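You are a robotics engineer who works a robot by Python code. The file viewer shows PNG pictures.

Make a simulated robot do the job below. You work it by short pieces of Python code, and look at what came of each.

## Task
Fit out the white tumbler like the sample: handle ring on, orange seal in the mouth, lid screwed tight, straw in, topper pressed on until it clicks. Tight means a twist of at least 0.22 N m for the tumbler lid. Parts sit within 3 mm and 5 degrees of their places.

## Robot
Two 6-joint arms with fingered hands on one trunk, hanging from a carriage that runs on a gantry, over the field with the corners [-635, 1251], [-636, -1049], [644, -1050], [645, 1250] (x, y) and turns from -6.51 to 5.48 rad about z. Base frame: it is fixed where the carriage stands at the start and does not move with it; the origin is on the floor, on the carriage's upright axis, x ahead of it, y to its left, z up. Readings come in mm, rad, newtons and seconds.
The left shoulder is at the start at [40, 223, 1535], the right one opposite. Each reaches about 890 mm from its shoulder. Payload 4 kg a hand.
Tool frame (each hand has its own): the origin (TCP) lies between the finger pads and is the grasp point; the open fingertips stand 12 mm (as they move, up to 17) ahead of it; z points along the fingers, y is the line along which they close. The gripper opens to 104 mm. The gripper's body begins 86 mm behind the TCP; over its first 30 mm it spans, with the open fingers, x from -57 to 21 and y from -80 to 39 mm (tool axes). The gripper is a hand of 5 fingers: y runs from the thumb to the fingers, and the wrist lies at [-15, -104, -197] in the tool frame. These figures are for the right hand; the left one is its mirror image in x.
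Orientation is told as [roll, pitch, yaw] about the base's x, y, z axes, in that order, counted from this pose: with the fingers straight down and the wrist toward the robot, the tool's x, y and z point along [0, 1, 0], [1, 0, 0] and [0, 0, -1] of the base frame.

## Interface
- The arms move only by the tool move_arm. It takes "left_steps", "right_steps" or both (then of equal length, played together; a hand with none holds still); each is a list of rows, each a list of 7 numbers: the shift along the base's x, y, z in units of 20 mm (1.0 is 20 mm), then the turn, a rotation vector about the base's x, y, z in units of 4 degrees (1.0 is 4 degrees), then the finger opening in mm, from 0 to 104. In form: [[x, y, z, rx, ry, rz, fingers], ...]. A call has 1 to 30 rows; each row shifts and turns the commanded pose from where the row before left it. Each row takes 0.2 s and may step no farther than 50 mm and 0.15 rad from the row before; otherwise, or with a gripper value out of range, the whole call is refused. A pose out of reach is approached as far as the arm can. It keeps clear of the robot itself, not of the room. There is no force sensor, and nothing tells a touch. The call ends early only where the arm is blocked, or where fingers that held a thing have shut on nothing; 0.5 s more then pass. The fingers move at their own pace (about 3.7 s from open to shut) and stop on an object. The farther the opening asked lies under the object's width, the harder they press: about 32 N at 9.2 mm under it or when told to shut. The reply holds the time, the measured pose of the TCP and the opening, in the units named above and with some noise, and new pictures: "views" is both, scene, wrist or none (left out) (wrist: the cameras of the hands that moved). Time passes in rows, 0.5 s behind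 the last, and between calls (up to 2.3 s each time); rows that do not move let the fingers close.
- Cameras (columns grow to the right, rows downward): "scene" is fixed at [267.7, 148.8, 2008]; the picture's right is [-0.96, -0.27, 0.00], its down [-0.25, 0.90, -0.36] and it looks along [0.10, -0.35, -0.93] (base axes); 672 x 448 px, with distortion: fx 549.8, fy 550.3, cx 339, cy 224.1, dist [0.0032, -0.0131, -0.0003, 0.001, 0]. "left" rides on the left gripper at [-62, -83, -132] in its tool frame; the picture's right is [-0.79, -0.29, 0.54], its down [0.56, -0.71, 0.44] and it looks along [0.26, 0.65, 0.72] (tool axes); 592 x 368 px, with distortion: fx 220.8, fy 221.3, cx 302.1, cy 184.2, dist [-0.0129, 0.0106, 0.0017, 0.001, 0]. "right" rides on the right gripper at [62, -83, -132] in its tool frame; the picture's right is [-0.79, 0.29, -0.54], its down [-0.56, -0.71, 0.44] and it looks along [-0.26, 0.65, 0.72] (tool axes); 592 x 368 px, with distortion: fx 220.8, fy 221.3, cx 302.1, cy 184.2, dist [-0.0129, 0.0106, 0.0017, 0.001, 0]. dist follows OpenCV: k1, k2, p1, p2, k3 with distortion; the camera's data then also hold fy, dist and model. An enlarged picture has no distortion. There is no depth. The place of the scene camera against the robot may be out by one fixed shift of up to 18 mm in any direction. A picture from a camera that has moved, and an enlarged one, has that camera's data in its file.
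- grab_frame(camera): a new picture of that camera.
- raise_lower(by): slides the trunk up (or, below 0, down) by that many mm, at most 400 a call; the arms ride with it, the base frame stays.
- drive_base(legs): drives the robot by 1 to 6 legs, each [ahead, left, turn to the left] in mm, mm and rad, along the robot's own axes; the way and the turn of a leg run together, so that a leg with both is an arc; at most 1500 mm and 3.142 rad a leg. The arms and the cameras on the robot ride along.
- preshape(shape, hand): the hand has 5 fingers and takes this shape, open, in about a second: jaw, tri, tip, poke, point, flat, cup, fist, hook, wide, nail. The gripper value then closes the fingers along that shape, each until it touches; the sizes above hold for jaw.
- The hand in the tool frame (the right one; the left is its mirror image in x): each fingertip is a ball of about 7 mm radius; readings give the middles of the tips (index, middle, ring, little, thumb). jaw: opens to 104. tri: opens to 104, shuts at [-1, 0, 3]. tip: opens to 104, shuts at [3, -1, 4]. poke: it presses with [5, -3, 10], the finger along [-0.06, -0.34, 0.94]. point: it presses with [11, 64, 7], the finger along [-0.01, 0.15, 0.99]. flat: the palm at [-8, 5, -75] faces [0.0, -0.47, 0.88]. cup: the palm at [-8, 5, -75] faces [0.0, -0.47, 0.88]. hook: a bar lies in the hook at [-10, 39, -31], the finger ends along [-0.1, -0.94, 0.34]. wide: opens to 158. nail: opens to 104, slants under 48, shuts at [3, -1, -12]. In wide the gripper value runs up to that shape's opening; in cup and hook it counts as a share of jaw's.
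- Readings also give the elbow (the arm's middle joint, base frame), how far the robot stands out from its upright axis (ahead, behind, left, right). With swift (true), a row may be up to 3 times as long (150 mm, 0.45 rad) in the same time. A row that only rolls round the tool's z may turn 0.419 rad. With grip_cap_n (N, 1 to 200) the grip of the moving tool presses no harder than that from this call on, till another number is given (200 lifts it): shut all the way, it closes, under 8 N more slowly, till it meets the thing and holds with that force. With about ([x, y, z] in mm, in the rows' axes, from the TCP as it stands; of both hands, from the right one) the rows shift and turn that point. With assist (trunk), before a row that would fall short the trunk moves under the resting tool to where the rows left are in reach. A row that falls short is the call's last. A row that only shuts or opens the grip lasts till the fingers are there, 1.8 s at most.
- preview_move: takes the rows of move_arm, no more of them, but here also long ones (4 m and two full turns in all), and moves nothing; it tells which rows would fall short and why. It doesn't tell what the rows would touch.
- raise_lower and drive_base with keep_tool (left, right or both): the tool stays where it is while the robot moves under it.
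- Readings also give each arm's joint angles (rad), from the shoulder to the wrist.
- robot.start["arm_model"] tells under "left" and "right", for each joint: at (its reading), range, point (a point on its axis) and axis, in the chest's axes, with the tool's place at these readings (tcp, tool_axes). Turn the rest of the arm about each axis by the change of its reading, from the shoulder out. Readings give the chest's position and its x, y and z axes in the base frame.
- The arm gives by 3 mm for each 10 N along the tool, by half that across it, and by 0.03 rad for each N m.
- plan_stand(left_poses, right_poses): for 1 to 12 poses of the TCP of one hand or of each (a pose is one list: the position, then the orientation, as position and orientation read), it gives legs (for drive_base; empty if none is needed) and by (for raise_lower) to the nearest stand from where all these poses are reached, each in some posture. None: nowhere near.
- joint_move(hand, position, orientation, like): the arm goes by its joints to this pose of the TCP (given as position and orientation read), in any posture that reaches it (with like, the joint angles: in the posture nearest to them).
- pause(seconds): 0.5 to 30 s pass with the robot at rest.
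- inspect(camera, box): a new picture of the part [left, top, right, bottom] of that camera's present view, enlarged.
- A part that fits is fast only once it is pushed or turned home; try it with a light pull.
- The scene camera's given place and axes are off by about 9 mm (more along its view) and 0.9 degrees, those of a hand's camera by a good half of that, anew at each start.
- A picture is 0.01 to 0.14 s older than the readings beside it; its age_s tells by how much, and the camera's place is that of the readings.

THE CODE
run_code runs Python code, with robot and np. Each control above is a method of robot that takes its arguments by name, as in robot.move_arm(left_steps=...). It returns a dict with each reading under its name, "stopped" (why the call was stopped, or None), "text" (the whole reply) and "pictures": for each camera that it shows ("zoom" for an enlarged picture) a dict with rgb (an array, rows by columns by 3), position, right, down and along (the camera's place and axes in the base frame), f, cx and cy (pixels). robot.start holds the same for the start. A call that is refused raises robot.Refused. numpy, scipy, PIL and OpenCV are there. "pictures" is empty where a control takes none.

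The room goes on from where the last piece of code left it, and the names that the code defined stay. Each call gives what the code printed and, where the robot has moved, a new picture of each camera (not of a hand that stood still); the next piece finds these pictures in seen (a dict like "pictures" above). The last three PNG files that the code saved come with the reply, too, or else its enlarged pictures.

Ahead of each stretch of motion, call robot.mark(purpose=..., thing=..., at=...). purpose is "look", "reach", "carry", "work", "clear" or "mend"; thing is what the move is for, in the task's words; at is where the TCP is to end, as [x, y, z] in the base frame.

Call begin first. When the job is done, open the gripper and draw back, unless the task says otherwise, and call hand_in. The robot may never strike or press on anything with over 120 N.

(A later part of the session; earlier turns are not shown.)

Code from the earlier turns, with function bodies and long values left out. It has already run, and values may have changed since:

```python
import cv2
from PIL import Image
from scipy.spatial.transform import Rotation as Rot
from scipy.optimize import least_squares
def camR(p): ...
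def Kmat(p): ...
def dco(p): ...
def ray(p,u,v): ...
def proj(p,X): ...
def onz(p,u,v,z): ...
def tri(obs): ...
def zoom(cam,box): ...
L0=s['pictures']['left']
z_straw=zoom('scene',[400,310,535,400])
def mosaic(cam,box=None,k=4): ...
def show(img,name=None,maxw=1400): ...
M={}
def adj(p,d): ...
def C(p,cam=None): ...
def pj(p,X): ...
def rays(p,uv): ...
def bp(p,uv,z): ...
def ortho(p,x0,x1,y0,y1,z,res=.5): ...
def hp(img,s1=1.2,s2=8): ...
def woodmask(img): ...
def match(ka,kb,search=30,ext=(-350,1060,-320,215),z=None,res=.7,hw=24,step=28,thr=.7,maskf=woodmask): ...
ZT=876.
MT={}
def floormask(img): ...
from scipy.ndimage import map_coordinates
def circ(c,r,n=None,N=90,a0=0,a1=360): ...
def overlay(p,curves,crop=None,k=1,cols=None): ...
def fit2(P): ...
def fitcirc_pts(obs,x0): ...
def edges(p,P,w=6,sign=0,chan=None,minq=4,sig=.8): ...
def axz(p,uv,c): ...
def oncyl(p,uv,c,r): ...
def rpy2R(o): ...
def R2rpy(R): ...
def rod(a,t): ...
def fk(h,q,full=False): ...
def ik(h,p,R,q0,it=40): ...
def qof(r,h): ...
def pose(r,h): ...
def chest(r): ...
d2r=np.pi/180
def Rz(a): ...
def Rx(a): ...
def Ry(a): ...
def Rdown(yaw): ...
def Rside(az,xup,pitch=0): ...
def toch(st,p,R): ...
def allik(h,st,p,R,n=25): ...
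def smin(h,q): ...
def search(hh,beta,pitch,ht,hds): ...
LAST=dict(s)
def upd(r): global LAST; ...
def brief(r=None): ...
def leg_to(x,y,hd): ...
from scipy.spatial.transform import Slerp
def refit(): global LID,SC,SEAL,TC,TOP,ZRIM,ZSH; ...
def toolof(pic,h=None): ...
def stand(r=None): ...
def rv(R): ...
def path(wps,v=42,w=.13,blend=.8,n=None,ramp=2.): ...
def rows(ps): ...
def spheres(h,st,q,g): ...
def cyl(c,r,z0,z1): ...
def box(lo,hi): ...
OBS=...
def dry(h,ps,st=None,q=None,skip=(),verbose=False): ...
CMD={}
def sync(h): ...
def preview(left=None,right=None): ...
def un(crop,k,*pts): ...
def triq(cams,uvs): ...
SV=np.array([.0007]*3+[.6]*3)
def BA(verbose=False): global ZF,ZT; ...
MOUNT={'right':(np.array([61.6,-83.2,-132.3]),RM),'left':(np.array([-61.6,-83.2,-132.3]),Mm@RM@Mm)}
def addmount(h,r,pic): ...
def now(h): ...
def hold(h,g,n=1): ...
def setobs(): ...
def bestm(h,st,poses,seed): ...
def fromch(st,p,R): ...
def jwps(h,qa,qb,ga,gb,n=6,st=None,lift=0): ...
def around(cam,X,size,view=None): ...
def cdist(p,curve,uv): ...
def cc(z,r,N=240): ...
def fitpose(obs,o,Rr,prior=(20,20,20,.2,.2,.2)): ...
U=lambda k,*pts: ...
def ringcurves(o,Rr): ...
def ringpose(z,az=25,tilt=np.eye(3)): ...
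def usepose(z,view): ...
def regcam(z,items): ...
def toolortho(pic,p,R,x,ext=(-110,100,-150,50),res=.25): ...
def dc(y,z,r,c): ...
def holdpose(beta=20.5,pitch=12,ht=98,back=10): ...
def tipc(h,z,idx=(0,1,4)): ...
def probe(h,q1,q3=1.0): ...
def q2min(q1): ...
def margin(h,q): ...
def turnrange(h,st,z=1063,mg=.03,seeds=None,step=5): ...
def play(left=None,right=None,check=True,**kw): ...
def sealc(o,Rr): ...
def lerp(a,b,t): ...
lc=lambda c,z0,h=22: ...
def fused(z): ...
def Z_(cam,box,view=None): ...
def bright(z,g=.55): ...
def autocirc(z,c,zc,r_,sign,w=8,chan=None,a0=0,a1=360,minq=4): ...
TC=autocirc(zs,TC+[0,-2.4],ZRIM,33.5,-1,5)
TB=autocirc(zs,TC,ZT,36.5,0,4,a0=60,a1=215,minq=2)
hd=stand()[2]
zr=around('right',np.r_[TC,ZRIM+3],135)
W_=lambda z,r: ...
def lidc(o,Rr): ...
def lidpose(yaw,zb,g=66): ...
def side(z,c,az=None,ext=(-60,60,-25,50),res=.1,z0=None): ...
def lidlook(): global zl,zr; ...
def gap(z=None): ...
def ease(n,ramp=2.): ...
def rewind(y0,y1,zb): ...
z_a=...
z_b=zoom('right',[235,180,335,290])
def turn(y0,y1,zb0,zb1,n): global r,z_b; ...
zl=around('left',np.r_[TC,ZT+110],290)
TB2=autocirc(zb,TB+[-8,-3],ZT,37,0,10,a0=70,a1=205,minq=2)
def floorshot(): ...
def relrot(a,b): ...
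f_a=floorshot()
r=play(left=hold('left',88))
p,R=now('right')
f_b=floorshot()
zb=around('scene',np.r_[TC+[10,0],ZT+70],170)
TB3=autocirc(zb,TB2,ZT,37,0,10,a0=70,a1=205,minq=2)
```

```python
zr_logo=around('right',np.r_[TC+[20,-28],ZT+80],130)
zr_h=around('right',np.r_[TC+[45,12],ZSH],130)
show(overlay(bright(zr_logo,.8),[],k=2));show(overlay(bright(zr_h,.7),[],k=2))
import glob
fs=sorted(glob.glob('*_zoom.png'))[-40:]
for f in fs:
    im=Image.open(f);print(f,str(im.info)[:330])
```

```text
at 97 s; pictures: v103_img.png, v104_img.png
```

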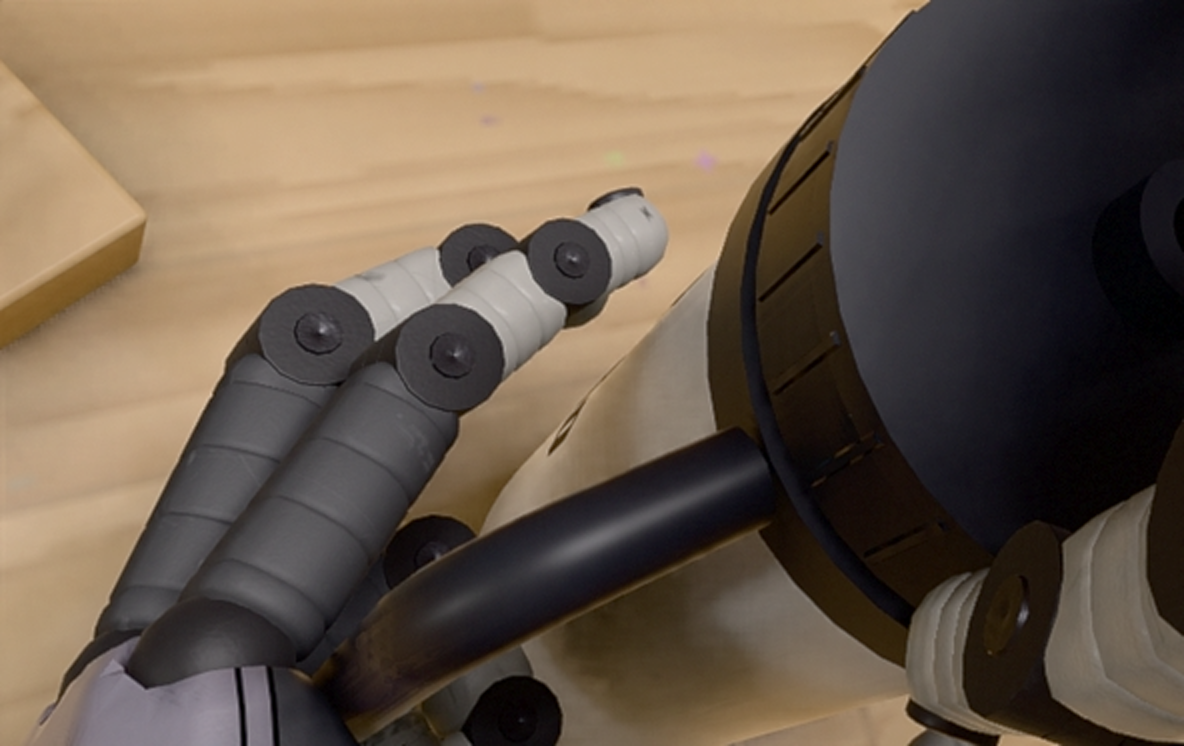

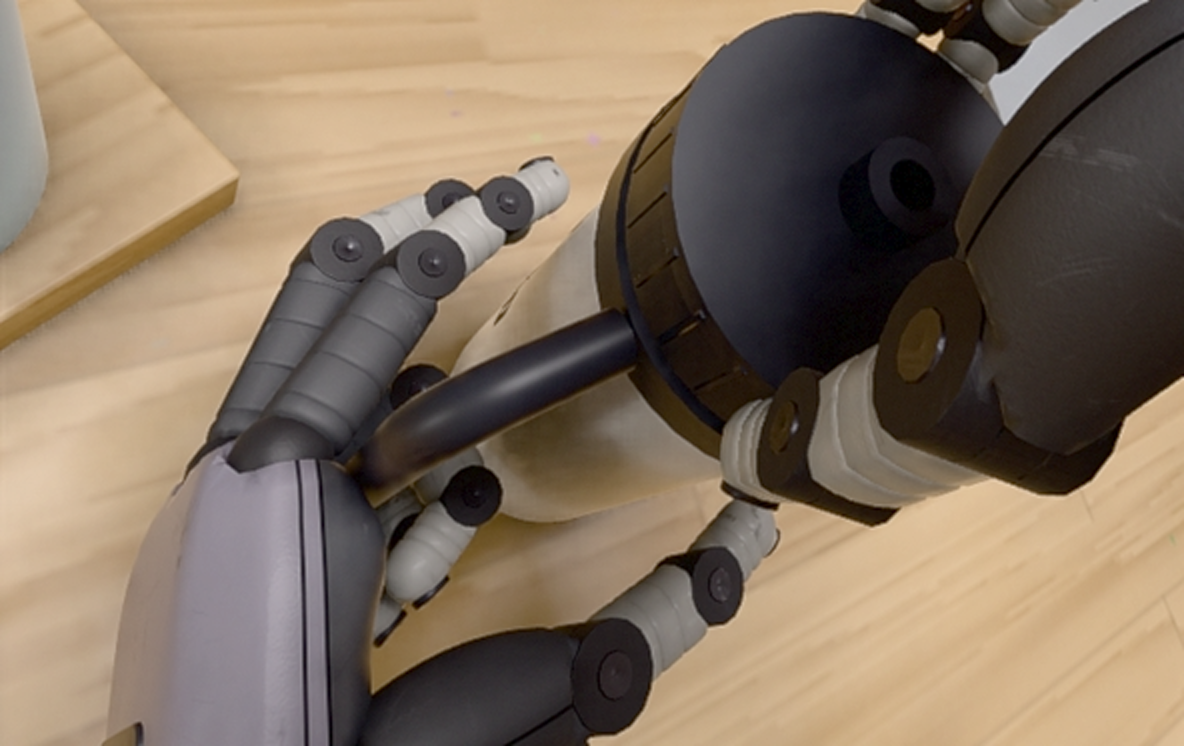

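```python
top=fit2(bp(zr_h,U(2,(672,170),(700,70),(810,13),(930,48),(990,110),(700,290),(760,378)),ZRIM+8.5));print('lid top',top)
axat=lambda z:TB3+[-.9,.8]+(top[:2]-TB3-[-.9,.8])*(z-ZT)/208
P=bp(zr_h,U(2,(622,340),(520,377),(460,405)),ZSH+6.5);print('handle az',np.degrees(np.arctan2(*(P[:,:2]-axat(ZSH)).T[::-1])))
print('logo end now',oncyl(zr_logo,U(2,(566,433),(552,452)),axat(930),36.7))
Ro=Rot.from_rotvec([-.0009,.007,.0036]).as_matrix()@Rdown(hd-97);po=np.array([520.9,-98.4,1062.1])
old=dict(zr);old['position']=po+Ro@MOUNT['right'][0];old['right'],old['down'],old['along']=MOUNT['right'][1]@Ro.T;old=C(old)
print('logo end before',oncyl(old,U(1.6,(202+6,428-5),(200+6,447-5)),TC,36.7))
p,R=now('left');a=np.arctan2(*(P[-1,:2]-axat(ZSH))[::-1])
for z in(960,975,990): print('bar in left tool',R.T@(np.r_[axat(z)+73*np.array([np.cos(a),np.sin(a)]),z]-p))
```

```text
lid top [521.203 -98.677  41.074]
handle az [8.644 7.11  7.327]
logo end now [[-37.859 931.778]
 [-34.743 925.662]]
logo end before [[-29.55  942.131]
 [-21.182 935.397]]
bar in left tool [ 10.192  16.929 -58.89 ]
bar in left tool [ -4.404  17.09  -62.37 ]
bar in left tool [-19.    17.25 -65.85]
at 97 s; pictures: none, as the robot has not moved
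```

```python
pc,Rc,_=CMD['right'];d=np.array([-4.5,-.3,-.6])
robot.mark(purpose='clear',thing='lid',at=[float(v) for v in pc+d])
r=play(right=[CMD['right'],(pc+d*.5,Rc,66),(pc+d,Rc,66),(pc+d,Rc,96)])
MT['S0','R6']=match('S0','R6',6);BA()
R5,R6=C(M['R5']),C(M['R6']);S=C(z_straw)
ends=bp(S,np.array([(35,116),(116,144),(637,325)],float),879.);print(ends)
for V in(R5,R6): show(overlay(V,[np.linspace(ends[0],ends[0]+(ends[2]-ends[0])*.35,30),circ(ends[0],4.3,ends[2]-ends[0],N=30),circ(ends[1],6.6,ends[2]-ends[0],N=30)],crop=110,k=1.5))
show(overlay(C(M['L3']),[np.linspace(ends[2],ends[2]+(ends[0]-ends[2])*.25,30),circ(ends[2],4.3,ends[2]-ends[0],N=30)],crop=110,k=1.2))
```

```text
right at [ 517.5  -98.2 1059.4] err [ 0.19  0.4  -0.6 ] rot err mrad [-1.6  1.4  4.3] open 95.3 q [ 0.976 -0.318  0.937 -0.852 -1.796  1.271] tips [[10.9, 54.9, 3.6], [-9.5, 56.1, 2.5], [-0.2, -55.8, 3.5]]
t 98.9 stopped None chest [359.5, 574.5, 1296.7] {}
S0 R6 13 12 mean shift [-0.54   0.238  0.   ]
scene [ -4.8  -2.8   5.7  -6.8   5.6 -19.9] sd [0.2 0.2 0.4 0.3 0.5 0.8]
left [-7.2 -5.6 -4.5 -0.5 -2.4 -8.5] sd [0.4 0.5 0.4 0.3 0.4 0.4]
right [ 17.2   4.  -11.2  -3.8   4.   -7.4] sd [0.4 0.4 0.5 0.5 0.4 0.4]
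L0 [-1.1 -0.8  1.  -0.  -0.5 -0.6]; L1 [ 0.3 -0.2 -0.4  0.6 -0.5  0.3]; L2 [ 0.6 -0.5 -0.1 -0.7  0.2  0.9]; L3 [ 0.   0.1 -0.   0.   0.1 -0. ]; L4 [ 0.7  1.8 -1.1  0.2  0.5 -0.4]; L5 [-0.6  0.1  0.5 -0.1  0.2 -0.1]; R0 [ 0.3 -0.3  0.1 -0.6 -0.1  0.5]; R1 [ 0.8  1.   0.2 -0.8  0.  -0.4]; R2 [-0.2 -0.4  0.5  1.5  0.3 -0.6]; R4 [ 0.1 -0.1 -1.3 -0.   0.   0.4]; R5 [-1.  -0.5  0.2 -0.1 -0.1  0. ]; R6 [ 0.1  0.3  0.1  0.2 -0.1  0. ]; 
ZT 860.4429723848533 0.34086957812725505 floor 0.5355652809349303
[[186.356 -76.232 879.   ]
 [151.309 -74.144 879.   ]
 [-68.32  -60.708 879.   ]]
at 99 s; pictures: scene, right, v105_img.png, v106_img.png, v107_img.png
```

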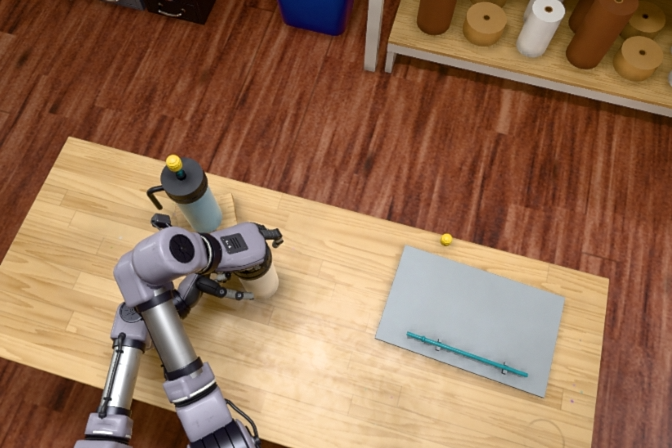

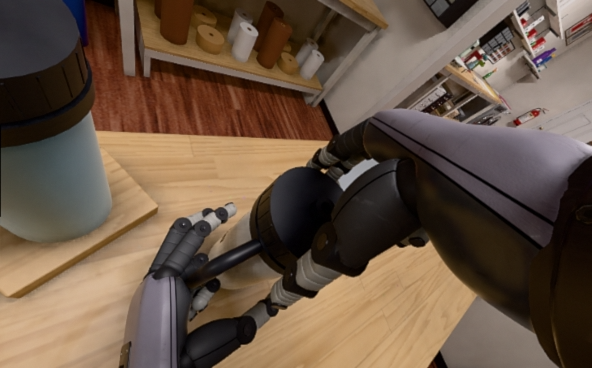

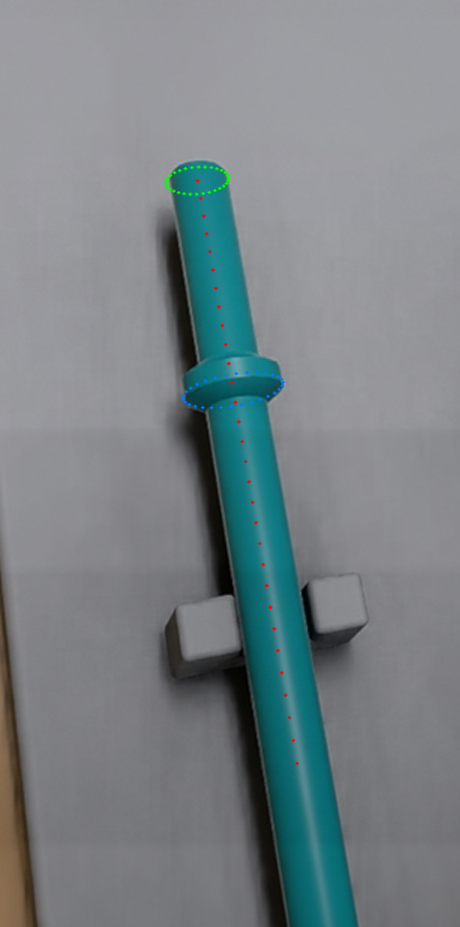

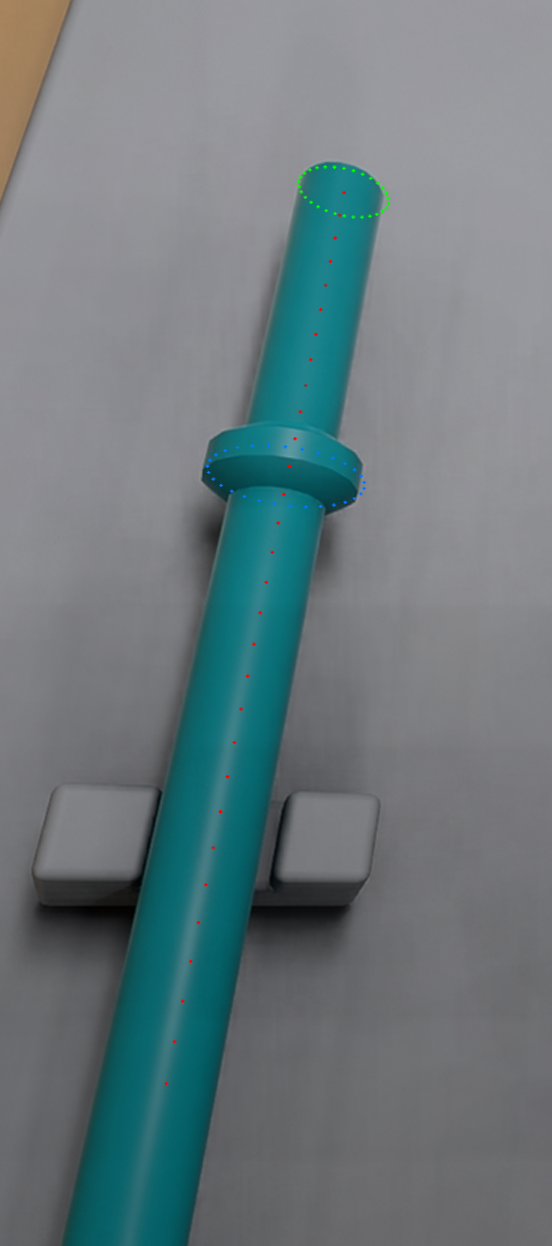

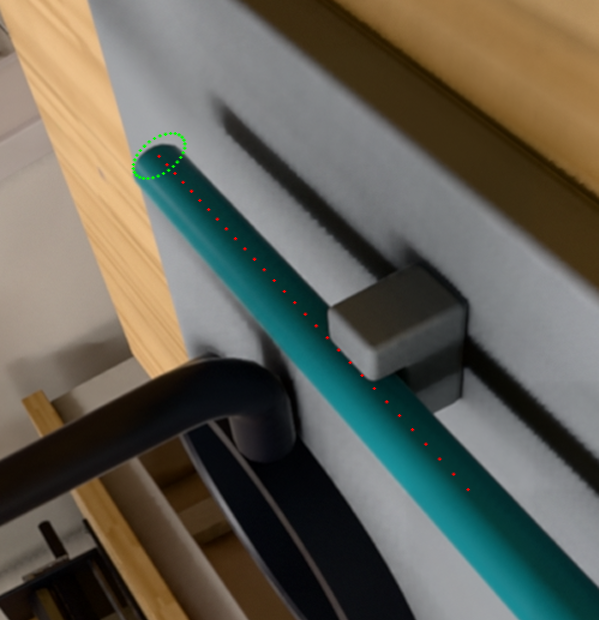

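```python
ends=bp(S,np.array([(35,116),(116,144),(637,325)],float),879.7);u=ends[0]-ends[2];SL=np.linalg.norm(u);u/=SL;print(SL)
dn=np.array([0,0,-1.]);a=12*d2r;zt=dn*np.cos(a)-u*np.sin(a);xt=u*np.cos(a)+dn*np.sin(a);Rw=np.array([xt,np.cross(zt,xt),zt]).T
gw=ends[0]-u*12.5-zt*3.0
robot.mark(purpose='reach',thing='straw',at=[float(v) for v in gw])
TC=np.array([515.7,-99.]);OBS['tumbler']=cyl(TC,37,0,1030);OBS['cap']=cyl(TC,41,1033,1069);OBS['boss']=cyl(TC,9.2,1060,1079);OBS['handle']=cyl(TC+73*np.array([np.cos(.13),np.sin(.13)]),6,959,1045)
pc,Rc,_=CMD['right']
pr=path([CMD['right'],(pc+[0,0,48],Rdown(hd-62),96,.7),(pc+[-110,5,50],Rdown(hd-45),70),(gw-zt*75,Rw,30),(gw-zt*22,Rw,26,.5)],v=38,blend=.55)
p0,R0,_=CMD['left'];lv=holdpose(beta=18,back=100,ht=150,pitch=12)
pl=path([CMD['left'],(p0+55*np.array([np.cos(17*d2r),np.sin(17*d2r),0]),R0,88),(*lv,88)],n=len(pr)-1)
dry('right',pr);dry('left',pl)
lc_=dict(L0);lc_['position']=lv[0]+lv[1]@MOUNT['left'][0];lc_['right'],lc_['down'],lc_['along']=MOUNT['left'][1]@lv[1].T;print(lc_['position'],proj(lc_,[np.r_[TC,z] for z in(1033,1078,1124,1160)]))
```

```text
254.9929021647027
right 17 rows; ik err 0.0000 margin 0.08 dq 0.17 q [ 0.12  0.43  1.83 -0.08 -1.5   0.54] {'tumbler': (24.2, 'index', 0), 'cap': (6.3, 'index', 0), 'boss': (30.9, 'th', 0), 'handle': (34.2, 'thumb', 0), 'straw': (6.2, 'thumb', 17), 'table': (31.1, 'index', 17), 'mat': (23.1, 'index', 17)}
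left 17 rows; ik err 0.0001 margin 0.07 dq 0.03 q [ 0.81 -0.23  0.87  1.14 -1.01  0.13] {'tumbler': (7.5, 'thumb', 0), 'handle': (-8.4, 'palm', 0), 'table': (42.1, 'little', 1), 'board': (27.9, 'kn', 5), 'cap': (53.6, 'kn', 0), 'sample': (33.7, 'kn', 13)}
[ 695.99    47.061 1098.204] [[386.04  234.538]
 [425.73  207.704]
 [474.335 174.945]
 [520.253 144.331]]
at 99 s; pictures: none, as the robot has not moved
```

```python
r=play(left=pl,right=pr)
zs=around('scene',np.r_[TC+[12,0],1068],110);TC=autocirc(bright(zs),TC,1068,40,0,8,a0=-150,a1=-10);TB=autocirc(around('scene',np.r_[TC,ZT],130),TC,ZT,37,0,6,a0=60,a1=215,minq=2)
zl=around('left',np.r_[TC,1068],100);zr=around('right',ends[0]-u*25+[0,0,8],110)
lc2=[circ(np.r_[TC,1068],40),circ(np.r_[TC,1077.5],9.1),circ(np.r_[TC,1077.5],4.75),circ(np.r_[TC,ZSH],36.8)]
show(overlay(bright(zs,.7),lc2[:3],k=1.6));show(overlay(bright(zl,.7),lc2,k=2));show(overlay(zr,[np.linspace(ends[0],ends[0]-u*90,30)]+tipc('right',zr),k=1.8))
```

```text
left at [ 610.2  -66.8 1010.3] err [-0.63  1.25 -0.1 ] rot err mrad [ 0.8 -1.3 -1.8] open 85.9 q [ 0.805 -0.229  0.883  1.129 -1.018  0.134] tips [[-9.5, 51.5, 3.6], [9.5, 50.9, 3.3], [0.2, -51.3, 3.2]]
right at [180.3 -75.6 902.2] err [ 1.2   0.04 -1.92] rot err mrad [ 0.6 -3.2 -0. ] open 27.1 q [ 0.119  0.426  1.822 -0.084 -1.499  0.545] tips [[6.7, 19.0, 3.6], [-10.2, 19.9, 3.7], [-0.3, -21.1, 3.1]]
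t 102.8 stopped None chest [359.5, 574.5, 1296.7] {}
circle [515.036 -99.891  40.084] 112 0.06
circle [ 515.708 -100.559   37.081] 120 0.02
at 103 s; pictures: scene, right, left, v108_img.png, v109_img.png, v110_img.png
```

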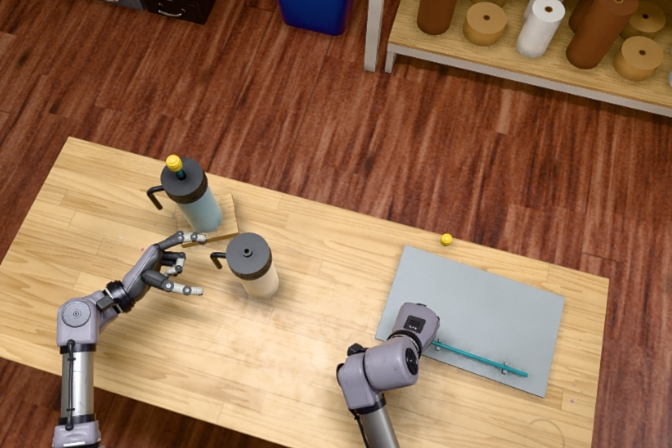

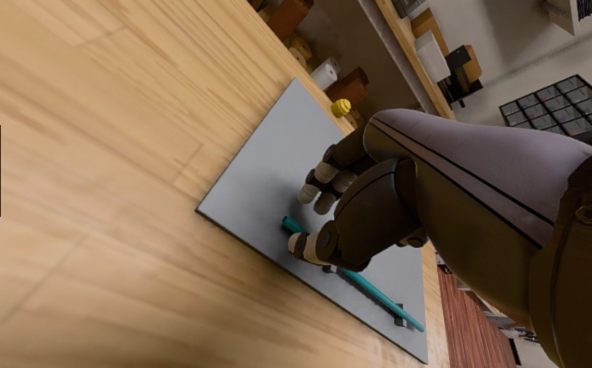

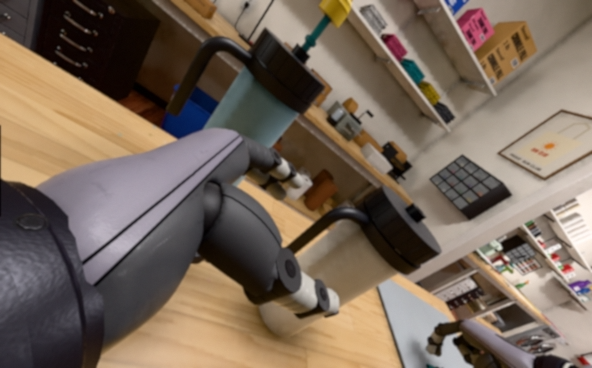

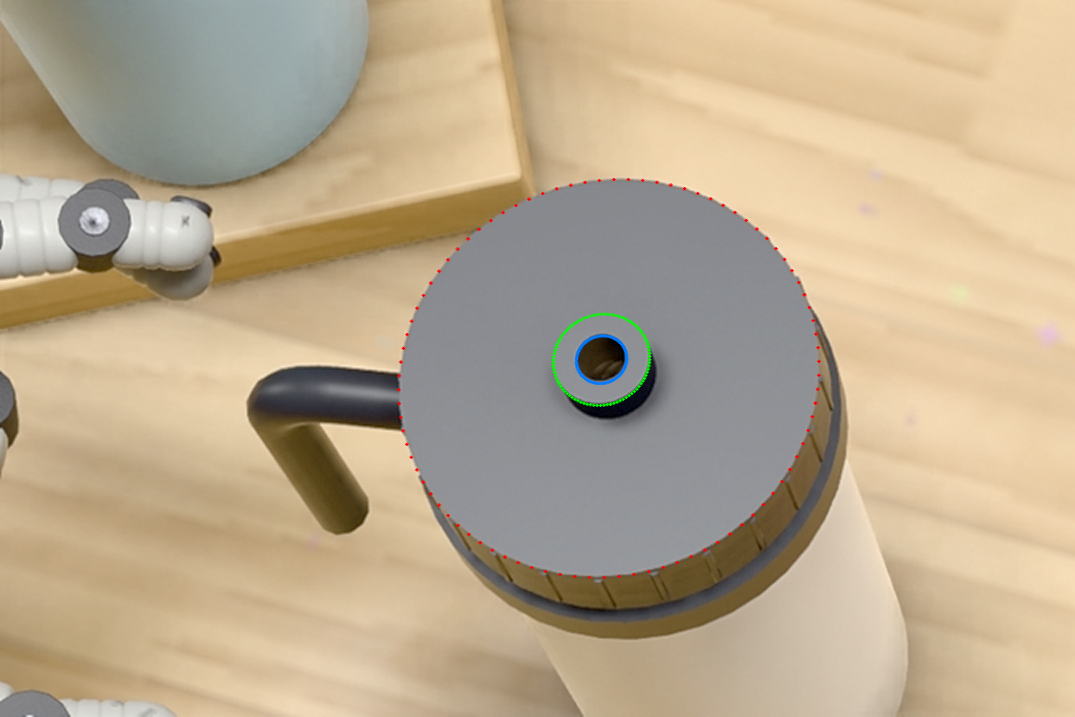

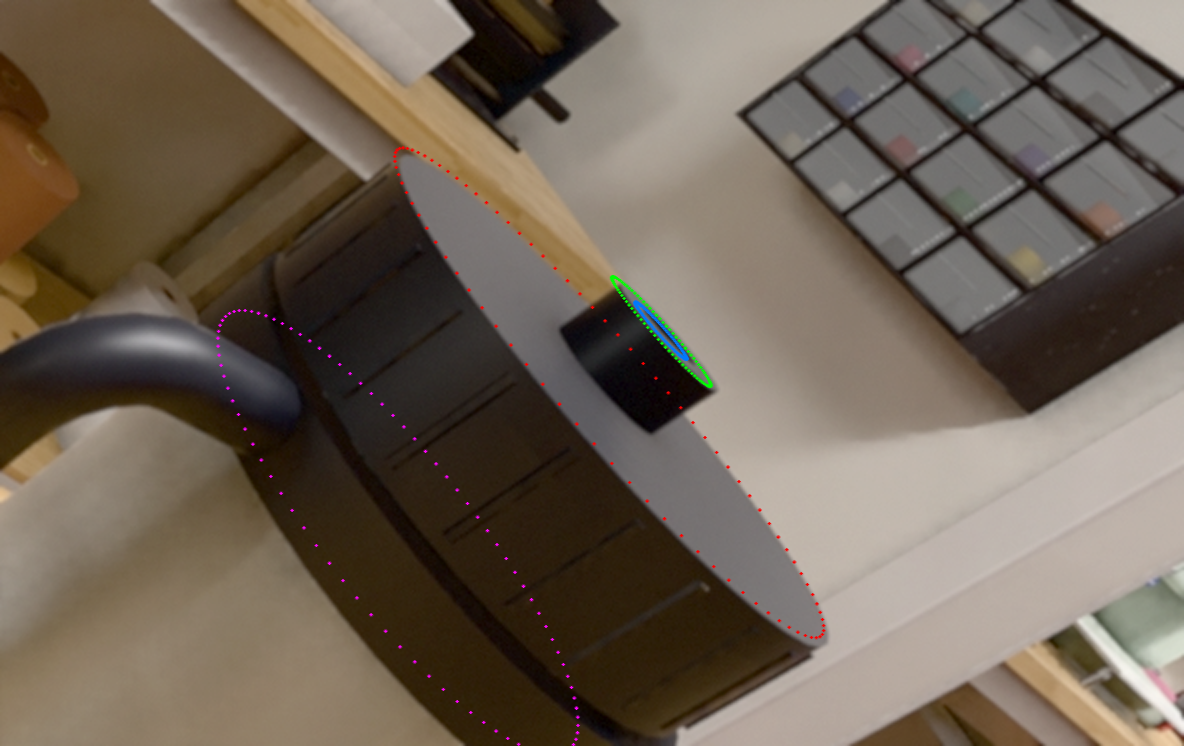

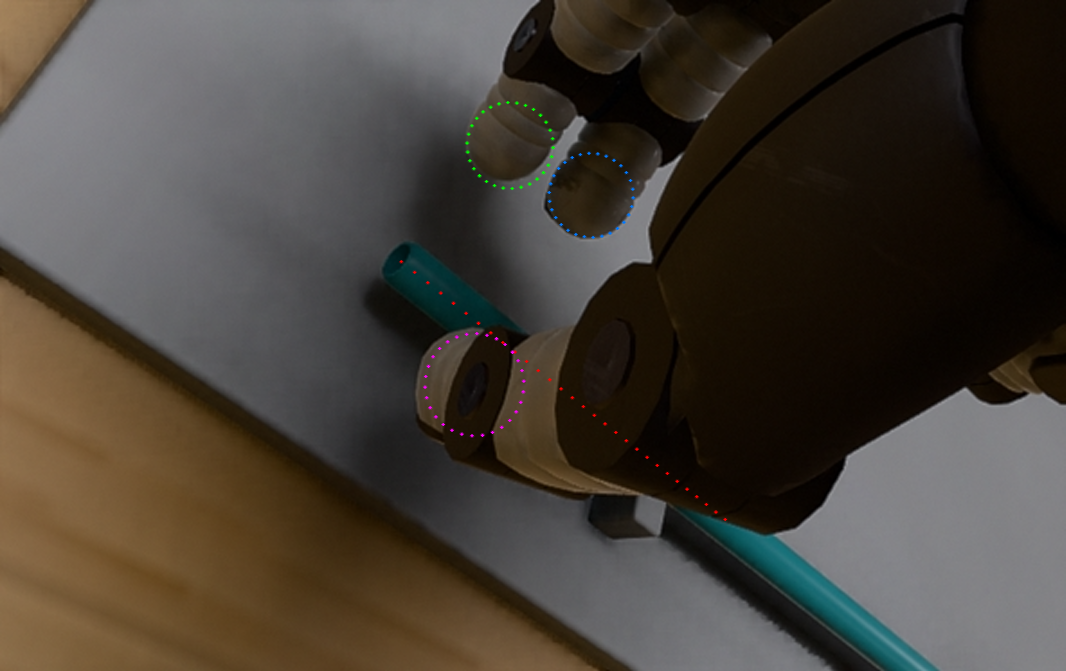

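```python
sync('right');g2=gw+Rw[:,1]*.7+zt*.3
pr=path([CMD['right'],(g2,Rw,22)],n=4)+[(g2,Rw,22),(g2,Rw,0)]
r=play(right=pr,grip_cap_n=12)
zr=around('right',ends[0]-u*25+[0,0,8],110);zl=around('left',ends[0]+[0,0,8],100)
show(overlay(bright(zr,.6),[np.linspace(ends[0],ends[2],60)]+tipc('right',zr),k=1.8));show(overlay(bright(zl,.7),[np.linspace(ends[0],ends[2],30)],k=1.6))
```

```text
right at [174.  -76.5 882.8] err [-0.48 -0.44  0.43] rot err mrad [ 0.7 -2.   1.3] open 3.1 q [ 0.093  0.428  1.782 -0.087 -1.436  0.56 ] tips [[6.1, 7.6, 3.6], [-9.9, 8.2, 3.9], [0.3, -9.1, 2.7]]
t 105.5 stopped None chest [359.5, 574.5, 1296.7] {}
at 106 s; pictures: scene, right, v111_img.png, v112_img.png
```

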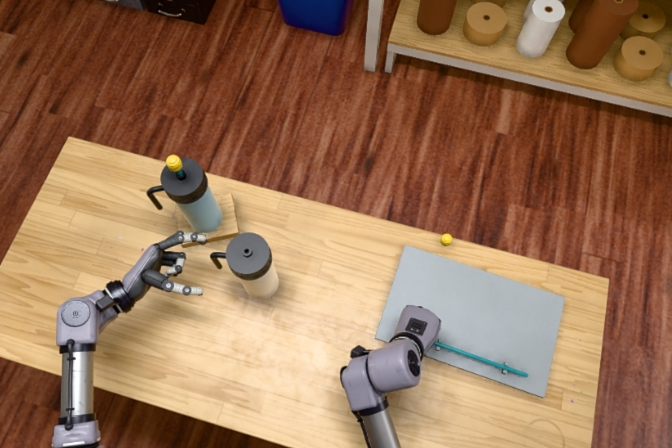

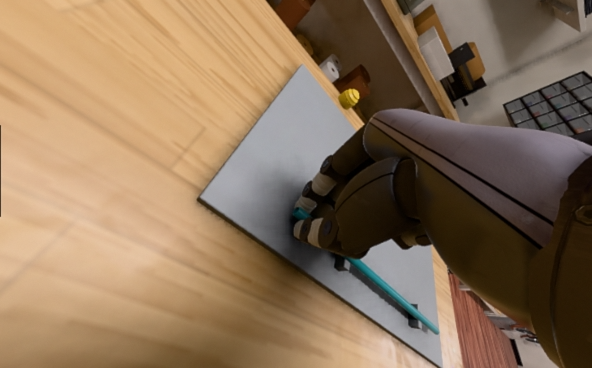

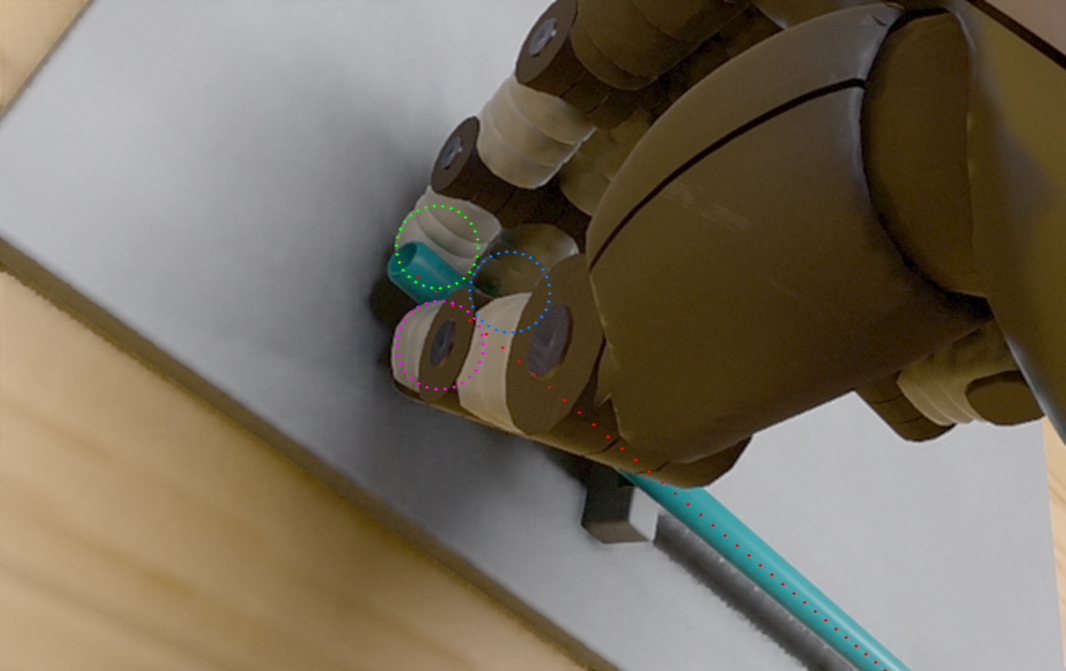

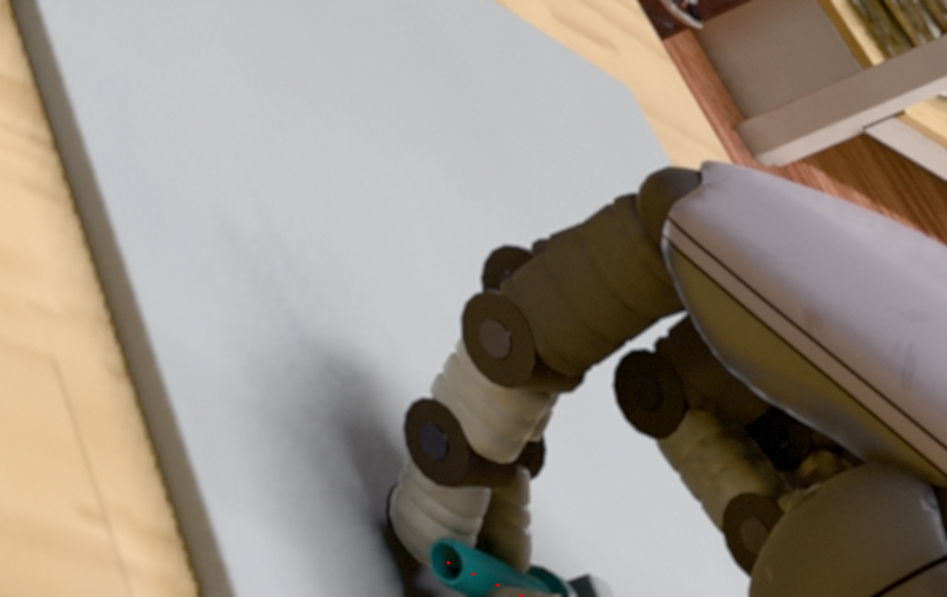

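```python
p,R=now('right');St=R.T@(ends[0]-p);Su=R.T@u;ZB=1077.5
OBS.update(tumbler=cyl(TC,37,0,1030),cap=cyl(TC,41,1033,1069),boss=cyl(TC,9.2,1060,1079));sob=OBS.pop('straw')
Ri=Rside(18,1,12);print(Ri@Su)
tg=np.r_[TC,ZB+14+SL]-Ri@St
robot.mark(purpose='carry',thing='straw',at=[float(v) for v in np.r_[TC,1124]-Ri@St])
pc=CMD['right'][0];sl=Slerp([0,1],Rot.from_matrix([Rw,Ri]))
pr=path([CMD['right'],(pc+[0,0,40],Rw,0,.4),(np.array([300,-95,1130.]),sl(.42).as_matrix(),0),(tg+[-45,0,10],sl(.96).as_matrix(),0),(tg,Ri,0,.6)],v=38,w=.125,blend=.8)
q=dry('right',pr,verbose=True)
for a_,b_,_ in pr[::2]:
    pts=[a_+b_@(St-Su*t) for t in np.linspace(0,SL,20)];print(pts[-1].round(),min((round(min(f(x) for x in pts)),k) for k,f in OBS.items()))
dry('right',path([(tg,Ri,0),(tg-[0,0,225],Ri,0)]),q=q)
```

```text
[ 0.002 -0.001  1.   ]
0 [174. -76. 882.] [ 0.09  0.42  1.78 -0.09 -1.44  0.56] 0.0
1 [174. -76. 887.] [ 0.1   0.43  1.79 -0.09 -1.45  0.56] 0.0
2 [175. -76. 898.] [ 0.11  0.44  1.82 -0.07 -1.48  0.55] 0.0
3 [176. -76. 914.] [ 0.12  0.46  1.85 -0.05 -1.53  0.55] 0.0
4 [184. -78. 936.] [ 0.15  0.49  1.89  0.02 -1.58  0.56] 0.0
5 [199. -80. 963.] [ 0.19  0.53  1.95  0.13 -1.64  0.6 ] 0.0
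6 [218. -83. 994.] [ 0.24  0.57  1.99  0.27 -1.68  0.66] 0.0
7 [ 236.  -85. 1025.] [ 0.3   0.62  2.02  0.4  -1.71  0.73] 0.0
8 [ 255.  -88. 1055.] [ 0.36  0.66  2.03  0.53 -1.72  0.79] 0.0
9 [ 274.  -91. 1086.] [ 0.42  0.69  2.03  0.65 -1.72  0.85] 0.0
10 [ 293.  -93. 1117.] [ 0.49  0.7   2.02  0.75 -1.71  0.91] 0.0
11 [ 313.  -95. 1146.] [ 0.56  0.71  2.01  0.85 -1.69  0.96] 0.0
12 [ 335.  -96. 1175.] [ 0.61  0.7   1.99  0.92 -1.66  1.01] 0.0
13 [ 357.  -97. 1203.] [ 0.67  0.68  1.97  0.99 -1.62  1.06] 0.0
14 [ 379.  -98. 1231.] [ 0.72  0.65  1.94  1.04 -1.58  1.1 ] 0.0
15 [ 402.  -99. 1260.] [ 0.77  0.62  1.91  1.07 -1.54  1.13] 0.0
16 [ 424. -100. 1288.] [ 0.82  0.57  1.88  1.1  -1.49  1.16] 0.0
17 [ 446. -101. 1315.] [ 0.86  0.52  1.84  1.11 -1.43  1.19] 0.0
18 [ 468. -102. 1333.] [ 0.89  0.47  1.81  1.11 -1.38  1.2 ] 0.0
19 [ 489. -102. 1338.] [ 0.9   0.41  1.79  1.08 -1.35  1.19] 0.0
20 [ 506. -102. 1335.] [ 0.9   0.35  1.77  1.05 -1.33  1.18] 0.0
21 [ 512. -102. 1334.] [ 0.9   0.34  1.76  1.03 -1.32  1.18] 0.0
right 21 rows; ik err 0.0000 margin 0.28 dq 0.14 q [ 0.9   0.34  1.76  1.03 -1.32  1.18] {'table': (9.3, 'index', 0), 'mat': (1.3, 'index', 0)}
[-68. -60. 880.] (11, 'mat')
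[-67. -60. 896.] (27, 'mat')
[-58. -64. 921.] (52, 'mat')
[-18. -76. 937.] (69, 'mat')
[ 34. -88. 954.] (86, 'mat')
[ 96. -98. 974.] (106, 'mat')
[ 174. -103.  993.] (125, 'mat')
[ 263. -106. 1019.] (151, 'mat')
[ 358. -105. 1055.] (108, 'cap')
[ 448. -102. 1092.] (34, 'cap')
[ 506. -100. 1093.] (14, 'boss')
right 8 rows; ik err 0.0000 margin 0.69 dq 0.08 q [ 0.49  0.33  1.68  1.17 -0.99  0.78] {'boss': (-3.7, 'ringf', 8), 'cap': (-7.0, 'little', 8), 'tumbler': (24.2, 'little', 8)}
at 106 s; pictures: none, as the robot has not moved
```

```python
r=play(right=pr)
p,R=now('right');top=p+R@St;dv_=R@Su;foot=top-dv_*SL
zs=around('scene',np.r_[TC,1200],200);zl=around('left',np.r_[TC,1120],170);zr=Z_('right',[270,150,592,368])
ln=[np.linspace(top,foot,40),circ(np.r_[TC,ZB],4.75)]
show(overlay(zs,ln,k=1.6));show(overlay(zl,ln,k=1.6));show(overlay(zr,ln,k=1.6))
```

```text
right at [ 510.8 -101.8 1335.8] err [-1.62  0.17  1.68] rot err mrad [-4.1  3.1  0.8] open 3.5 q [ 0.899  0.34   1.768  1.037 -1.325  1.175] tips [[6.1, 7.6, 3.6], [-9.9, 8.2, 3.9], [0.3, -9.1, 2.7]]
t 110.1 stopped None chest [359.7, 574.5, 1296.7] {}
at 110 s; pictures: scene, right, v113_img.png, v114_img.png, v115_img.png
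```

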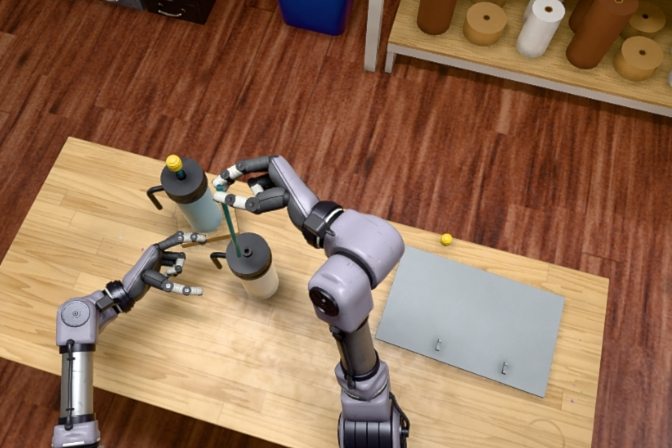

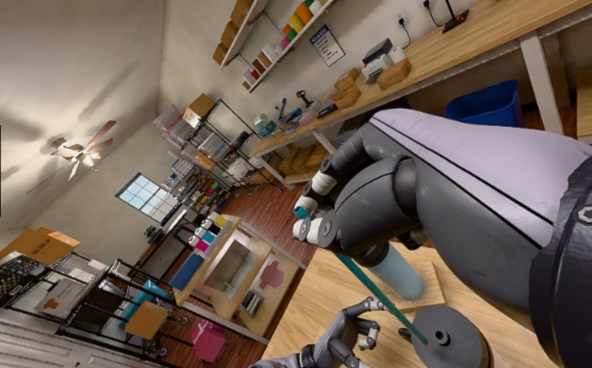

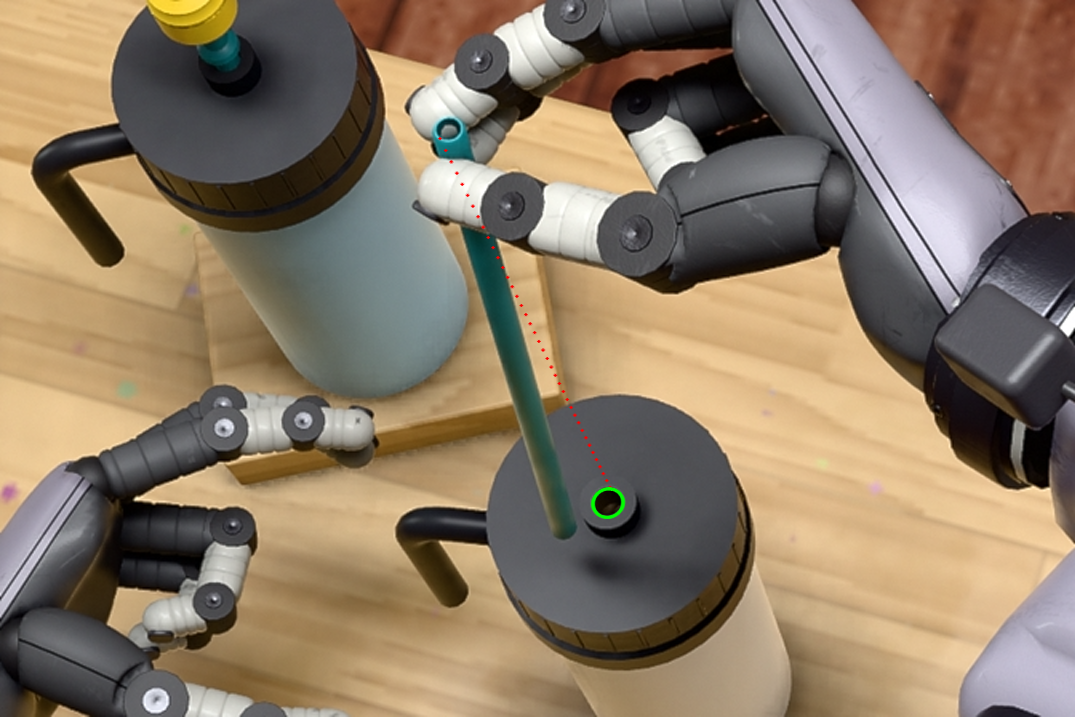

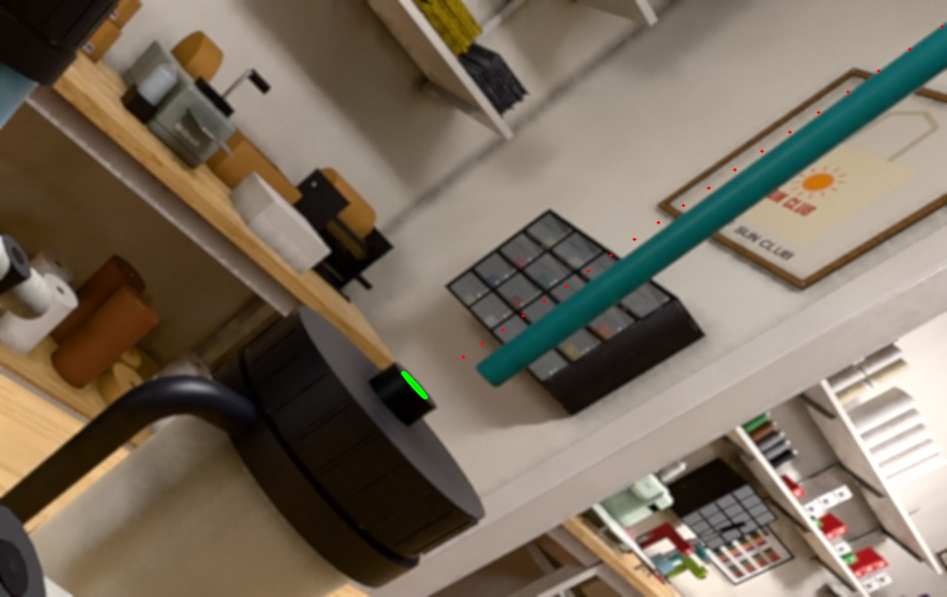

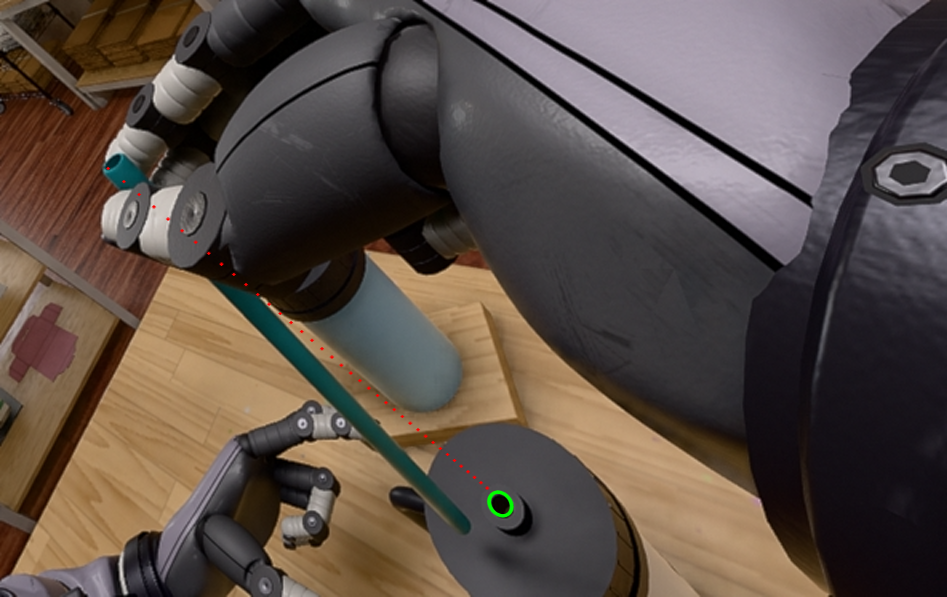

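```python
def centerpts(z,P,w,mode='teal'):
    uv=pj(z,P);d=uv[-1]-uv[0];d/=np.linalg.norm(d);n=np.array([d[1],-d[0]]);im=cv2.GaussianBlur(np.asarray(z['rgb']).astype(np.float32),(0,0),.7);H,W=im.shape[:2];ss=np.arange(-w,w,.2);out=[];wd=[]
    for a_ in uv:
        q=a_+ss[:,None]*n
        if a_.min()<3 or a_[0]>W-4 or a_[1]>H-4: continue
        c=np.array([map_coordinates(im[...,i],q.T[::-1],order=1,mode='nearest') for i in range(3)]);t=(c[1]+c[2])/2-c[0]
        if mode=='yellow': t=(c[0]+c[1])/2-c[2]*2
        if t.max()<22: continue
        i=t.argmax();m=t>min(t.max()*.3,14);l=i;r_=i
        while l>0 and m[l]:l-=1
        while r_<len(ss)-1 and m[r_]:r_+=1
        if l<14 or r_>len(ss)-15: continue
        gr=np.gradient(c[0 if mode=='teal' else 2]);gr=np.convolve(gr,np.ones(5),'same');l=l-12+gr[l-12:l+13].argmin();r_=r_-12+gr[r_-12:r_+13].argmax()
        out.append((q[l]+q[r_])/2);wd.append((r_-l)*.2)
    return np.array(out).reshape(-1,2),np.array(wd)
def reglid(z,a0,a1,w=8):
    for ww in(w,3):
        uv=edges(bright(z),circ(np.r_[TC,1068],40.05,N=60,a0=a0,a1=a1),ww,0,minq=3);f=lambda x:np.r_[cdist(adj(z,x*SV*1.5),cc(1068,40.05)+np.r_[TC,0],uv)/.15,x]
        s_=least_squares(f,np.zeros(6),loss='soft_l1');s_=least_squares(f,s_.x,loss='cauchy',f_scale=2);z=adj(z,s_.x*SV*1.5)
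    return z
def withpose(z,c): z=dict(z);z.update({k:c[k] for k in('position','right','down','along')});return z
zl0=around('left',np.r_[TC,1068],100);LCAM=reglid(zl0,115,335)
def strawfit(top,foot,w=30,zlo=None,shw=True,full=True):
    global zs,zl,zr
    zlo=max(foot[2],ZB+2)+4;at=lambda z:foot+(top-foot)*((z-foot[2])/(top[2]-foot[2]))
    zs=around('scene',np.r_[TC,ZB+30],110);zl=withpose(around('left',np.r_[TC,ZB+22],90),LCAM);zr=reglid(around('right',np.r_[TC,ZB+5],130),-80,85,14)
    vs=[(zs,zlo+15,min(zlo+130,top[2]-70)),(zl,zlo,min(zlo+70,top[2]-45)),(zr,zlo+20,min(zlo+90,top[2]-90))]
    if full: vs.append((withpose(around('left',np.r_[TC,1160],110),LCAM),1130,min(1205,top[2]-45)))
    obs=[(z,centerpts(z,np.array([at(v) for v in np.linspace(a_,b_,24)]),w*(2 if z['cam']=='left' else 1))[0]) for z,a_,b_ in vs if b_>a_+5]
    def f(x): L=np.linspace(foot+np.r_[x[:2],0],top+np.r_[x[2:],0],8);return np.concatenate([cdist(z,L,uv) for z,uv in obs if len(uv)]+[x[2:]*.1])
    s_=least_squares(f,np.zeros(4),loss='soft_l1',f_scale=.3);s_=least_squares(f,s_.x,loss='cauchy',f_scale=.3);x=s_.x;foot=foot+np.r_[x[:2],0];top=top+np.r_[x[2:],0]
    print([(z['cam'],len(uv),np.median(cdist(z,np.linspace(foot,top,8),uv)).round(2)) for z,uv in obs if len(uv)],'foot',foot-np.r_[TC,ZB],'top',top-np.r_[TC,ZB],'at hole',at(ZB)[:2]-TC)
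    if shw:
        ln=[np.linspace(top,foot,60),circ(np.r_[TC,ZB],9.1,N=40),circ(foot,4,top-foot,N=20),circ(np.r_[TC,1068],40)]
        for z,k in((zs,1.6),(zl,2),(zr,1.8)): show(overlay(bright(z,.75),ln,k=k))
    return top,foot
ft=triq([zs,zl,zr],[U(1.6,(563,528))[0],U(1.6,(486,377))[0],U(1.6,(464,527))[0]]);print(ft)
tp=bp(zs,U(1.6,(449,130)),ft[0][2]+np.sqrt(SL**2-22**2))[0];print(tp,top)
top,foot=strawfit(tp,ft[0])
```

```text
(array([ 520.609,  -83.046, 1094.437]), array([-0.508,  0.479, -0.264, -0.341,  0.463, -0.206,  0.849, -0.943,  0.47 ]))
[ 511.944 -102.163 1348.479] [ 513.45  -99.67 1348.16]
[('scene', 24, np.float64(-1.03)), ('left', 20, np.float64(-0.01)), ('right', 24, np.float64(0.13)), ('left', 24, np.float64(0.04))] foot [ 6.083 16.366 16.937] top [ -3.166  -2.895 270.979] at hole [ 6.7  17.65]
at 110 s; pictures: v116_img.png, v117_img.png, v118_img.png
```

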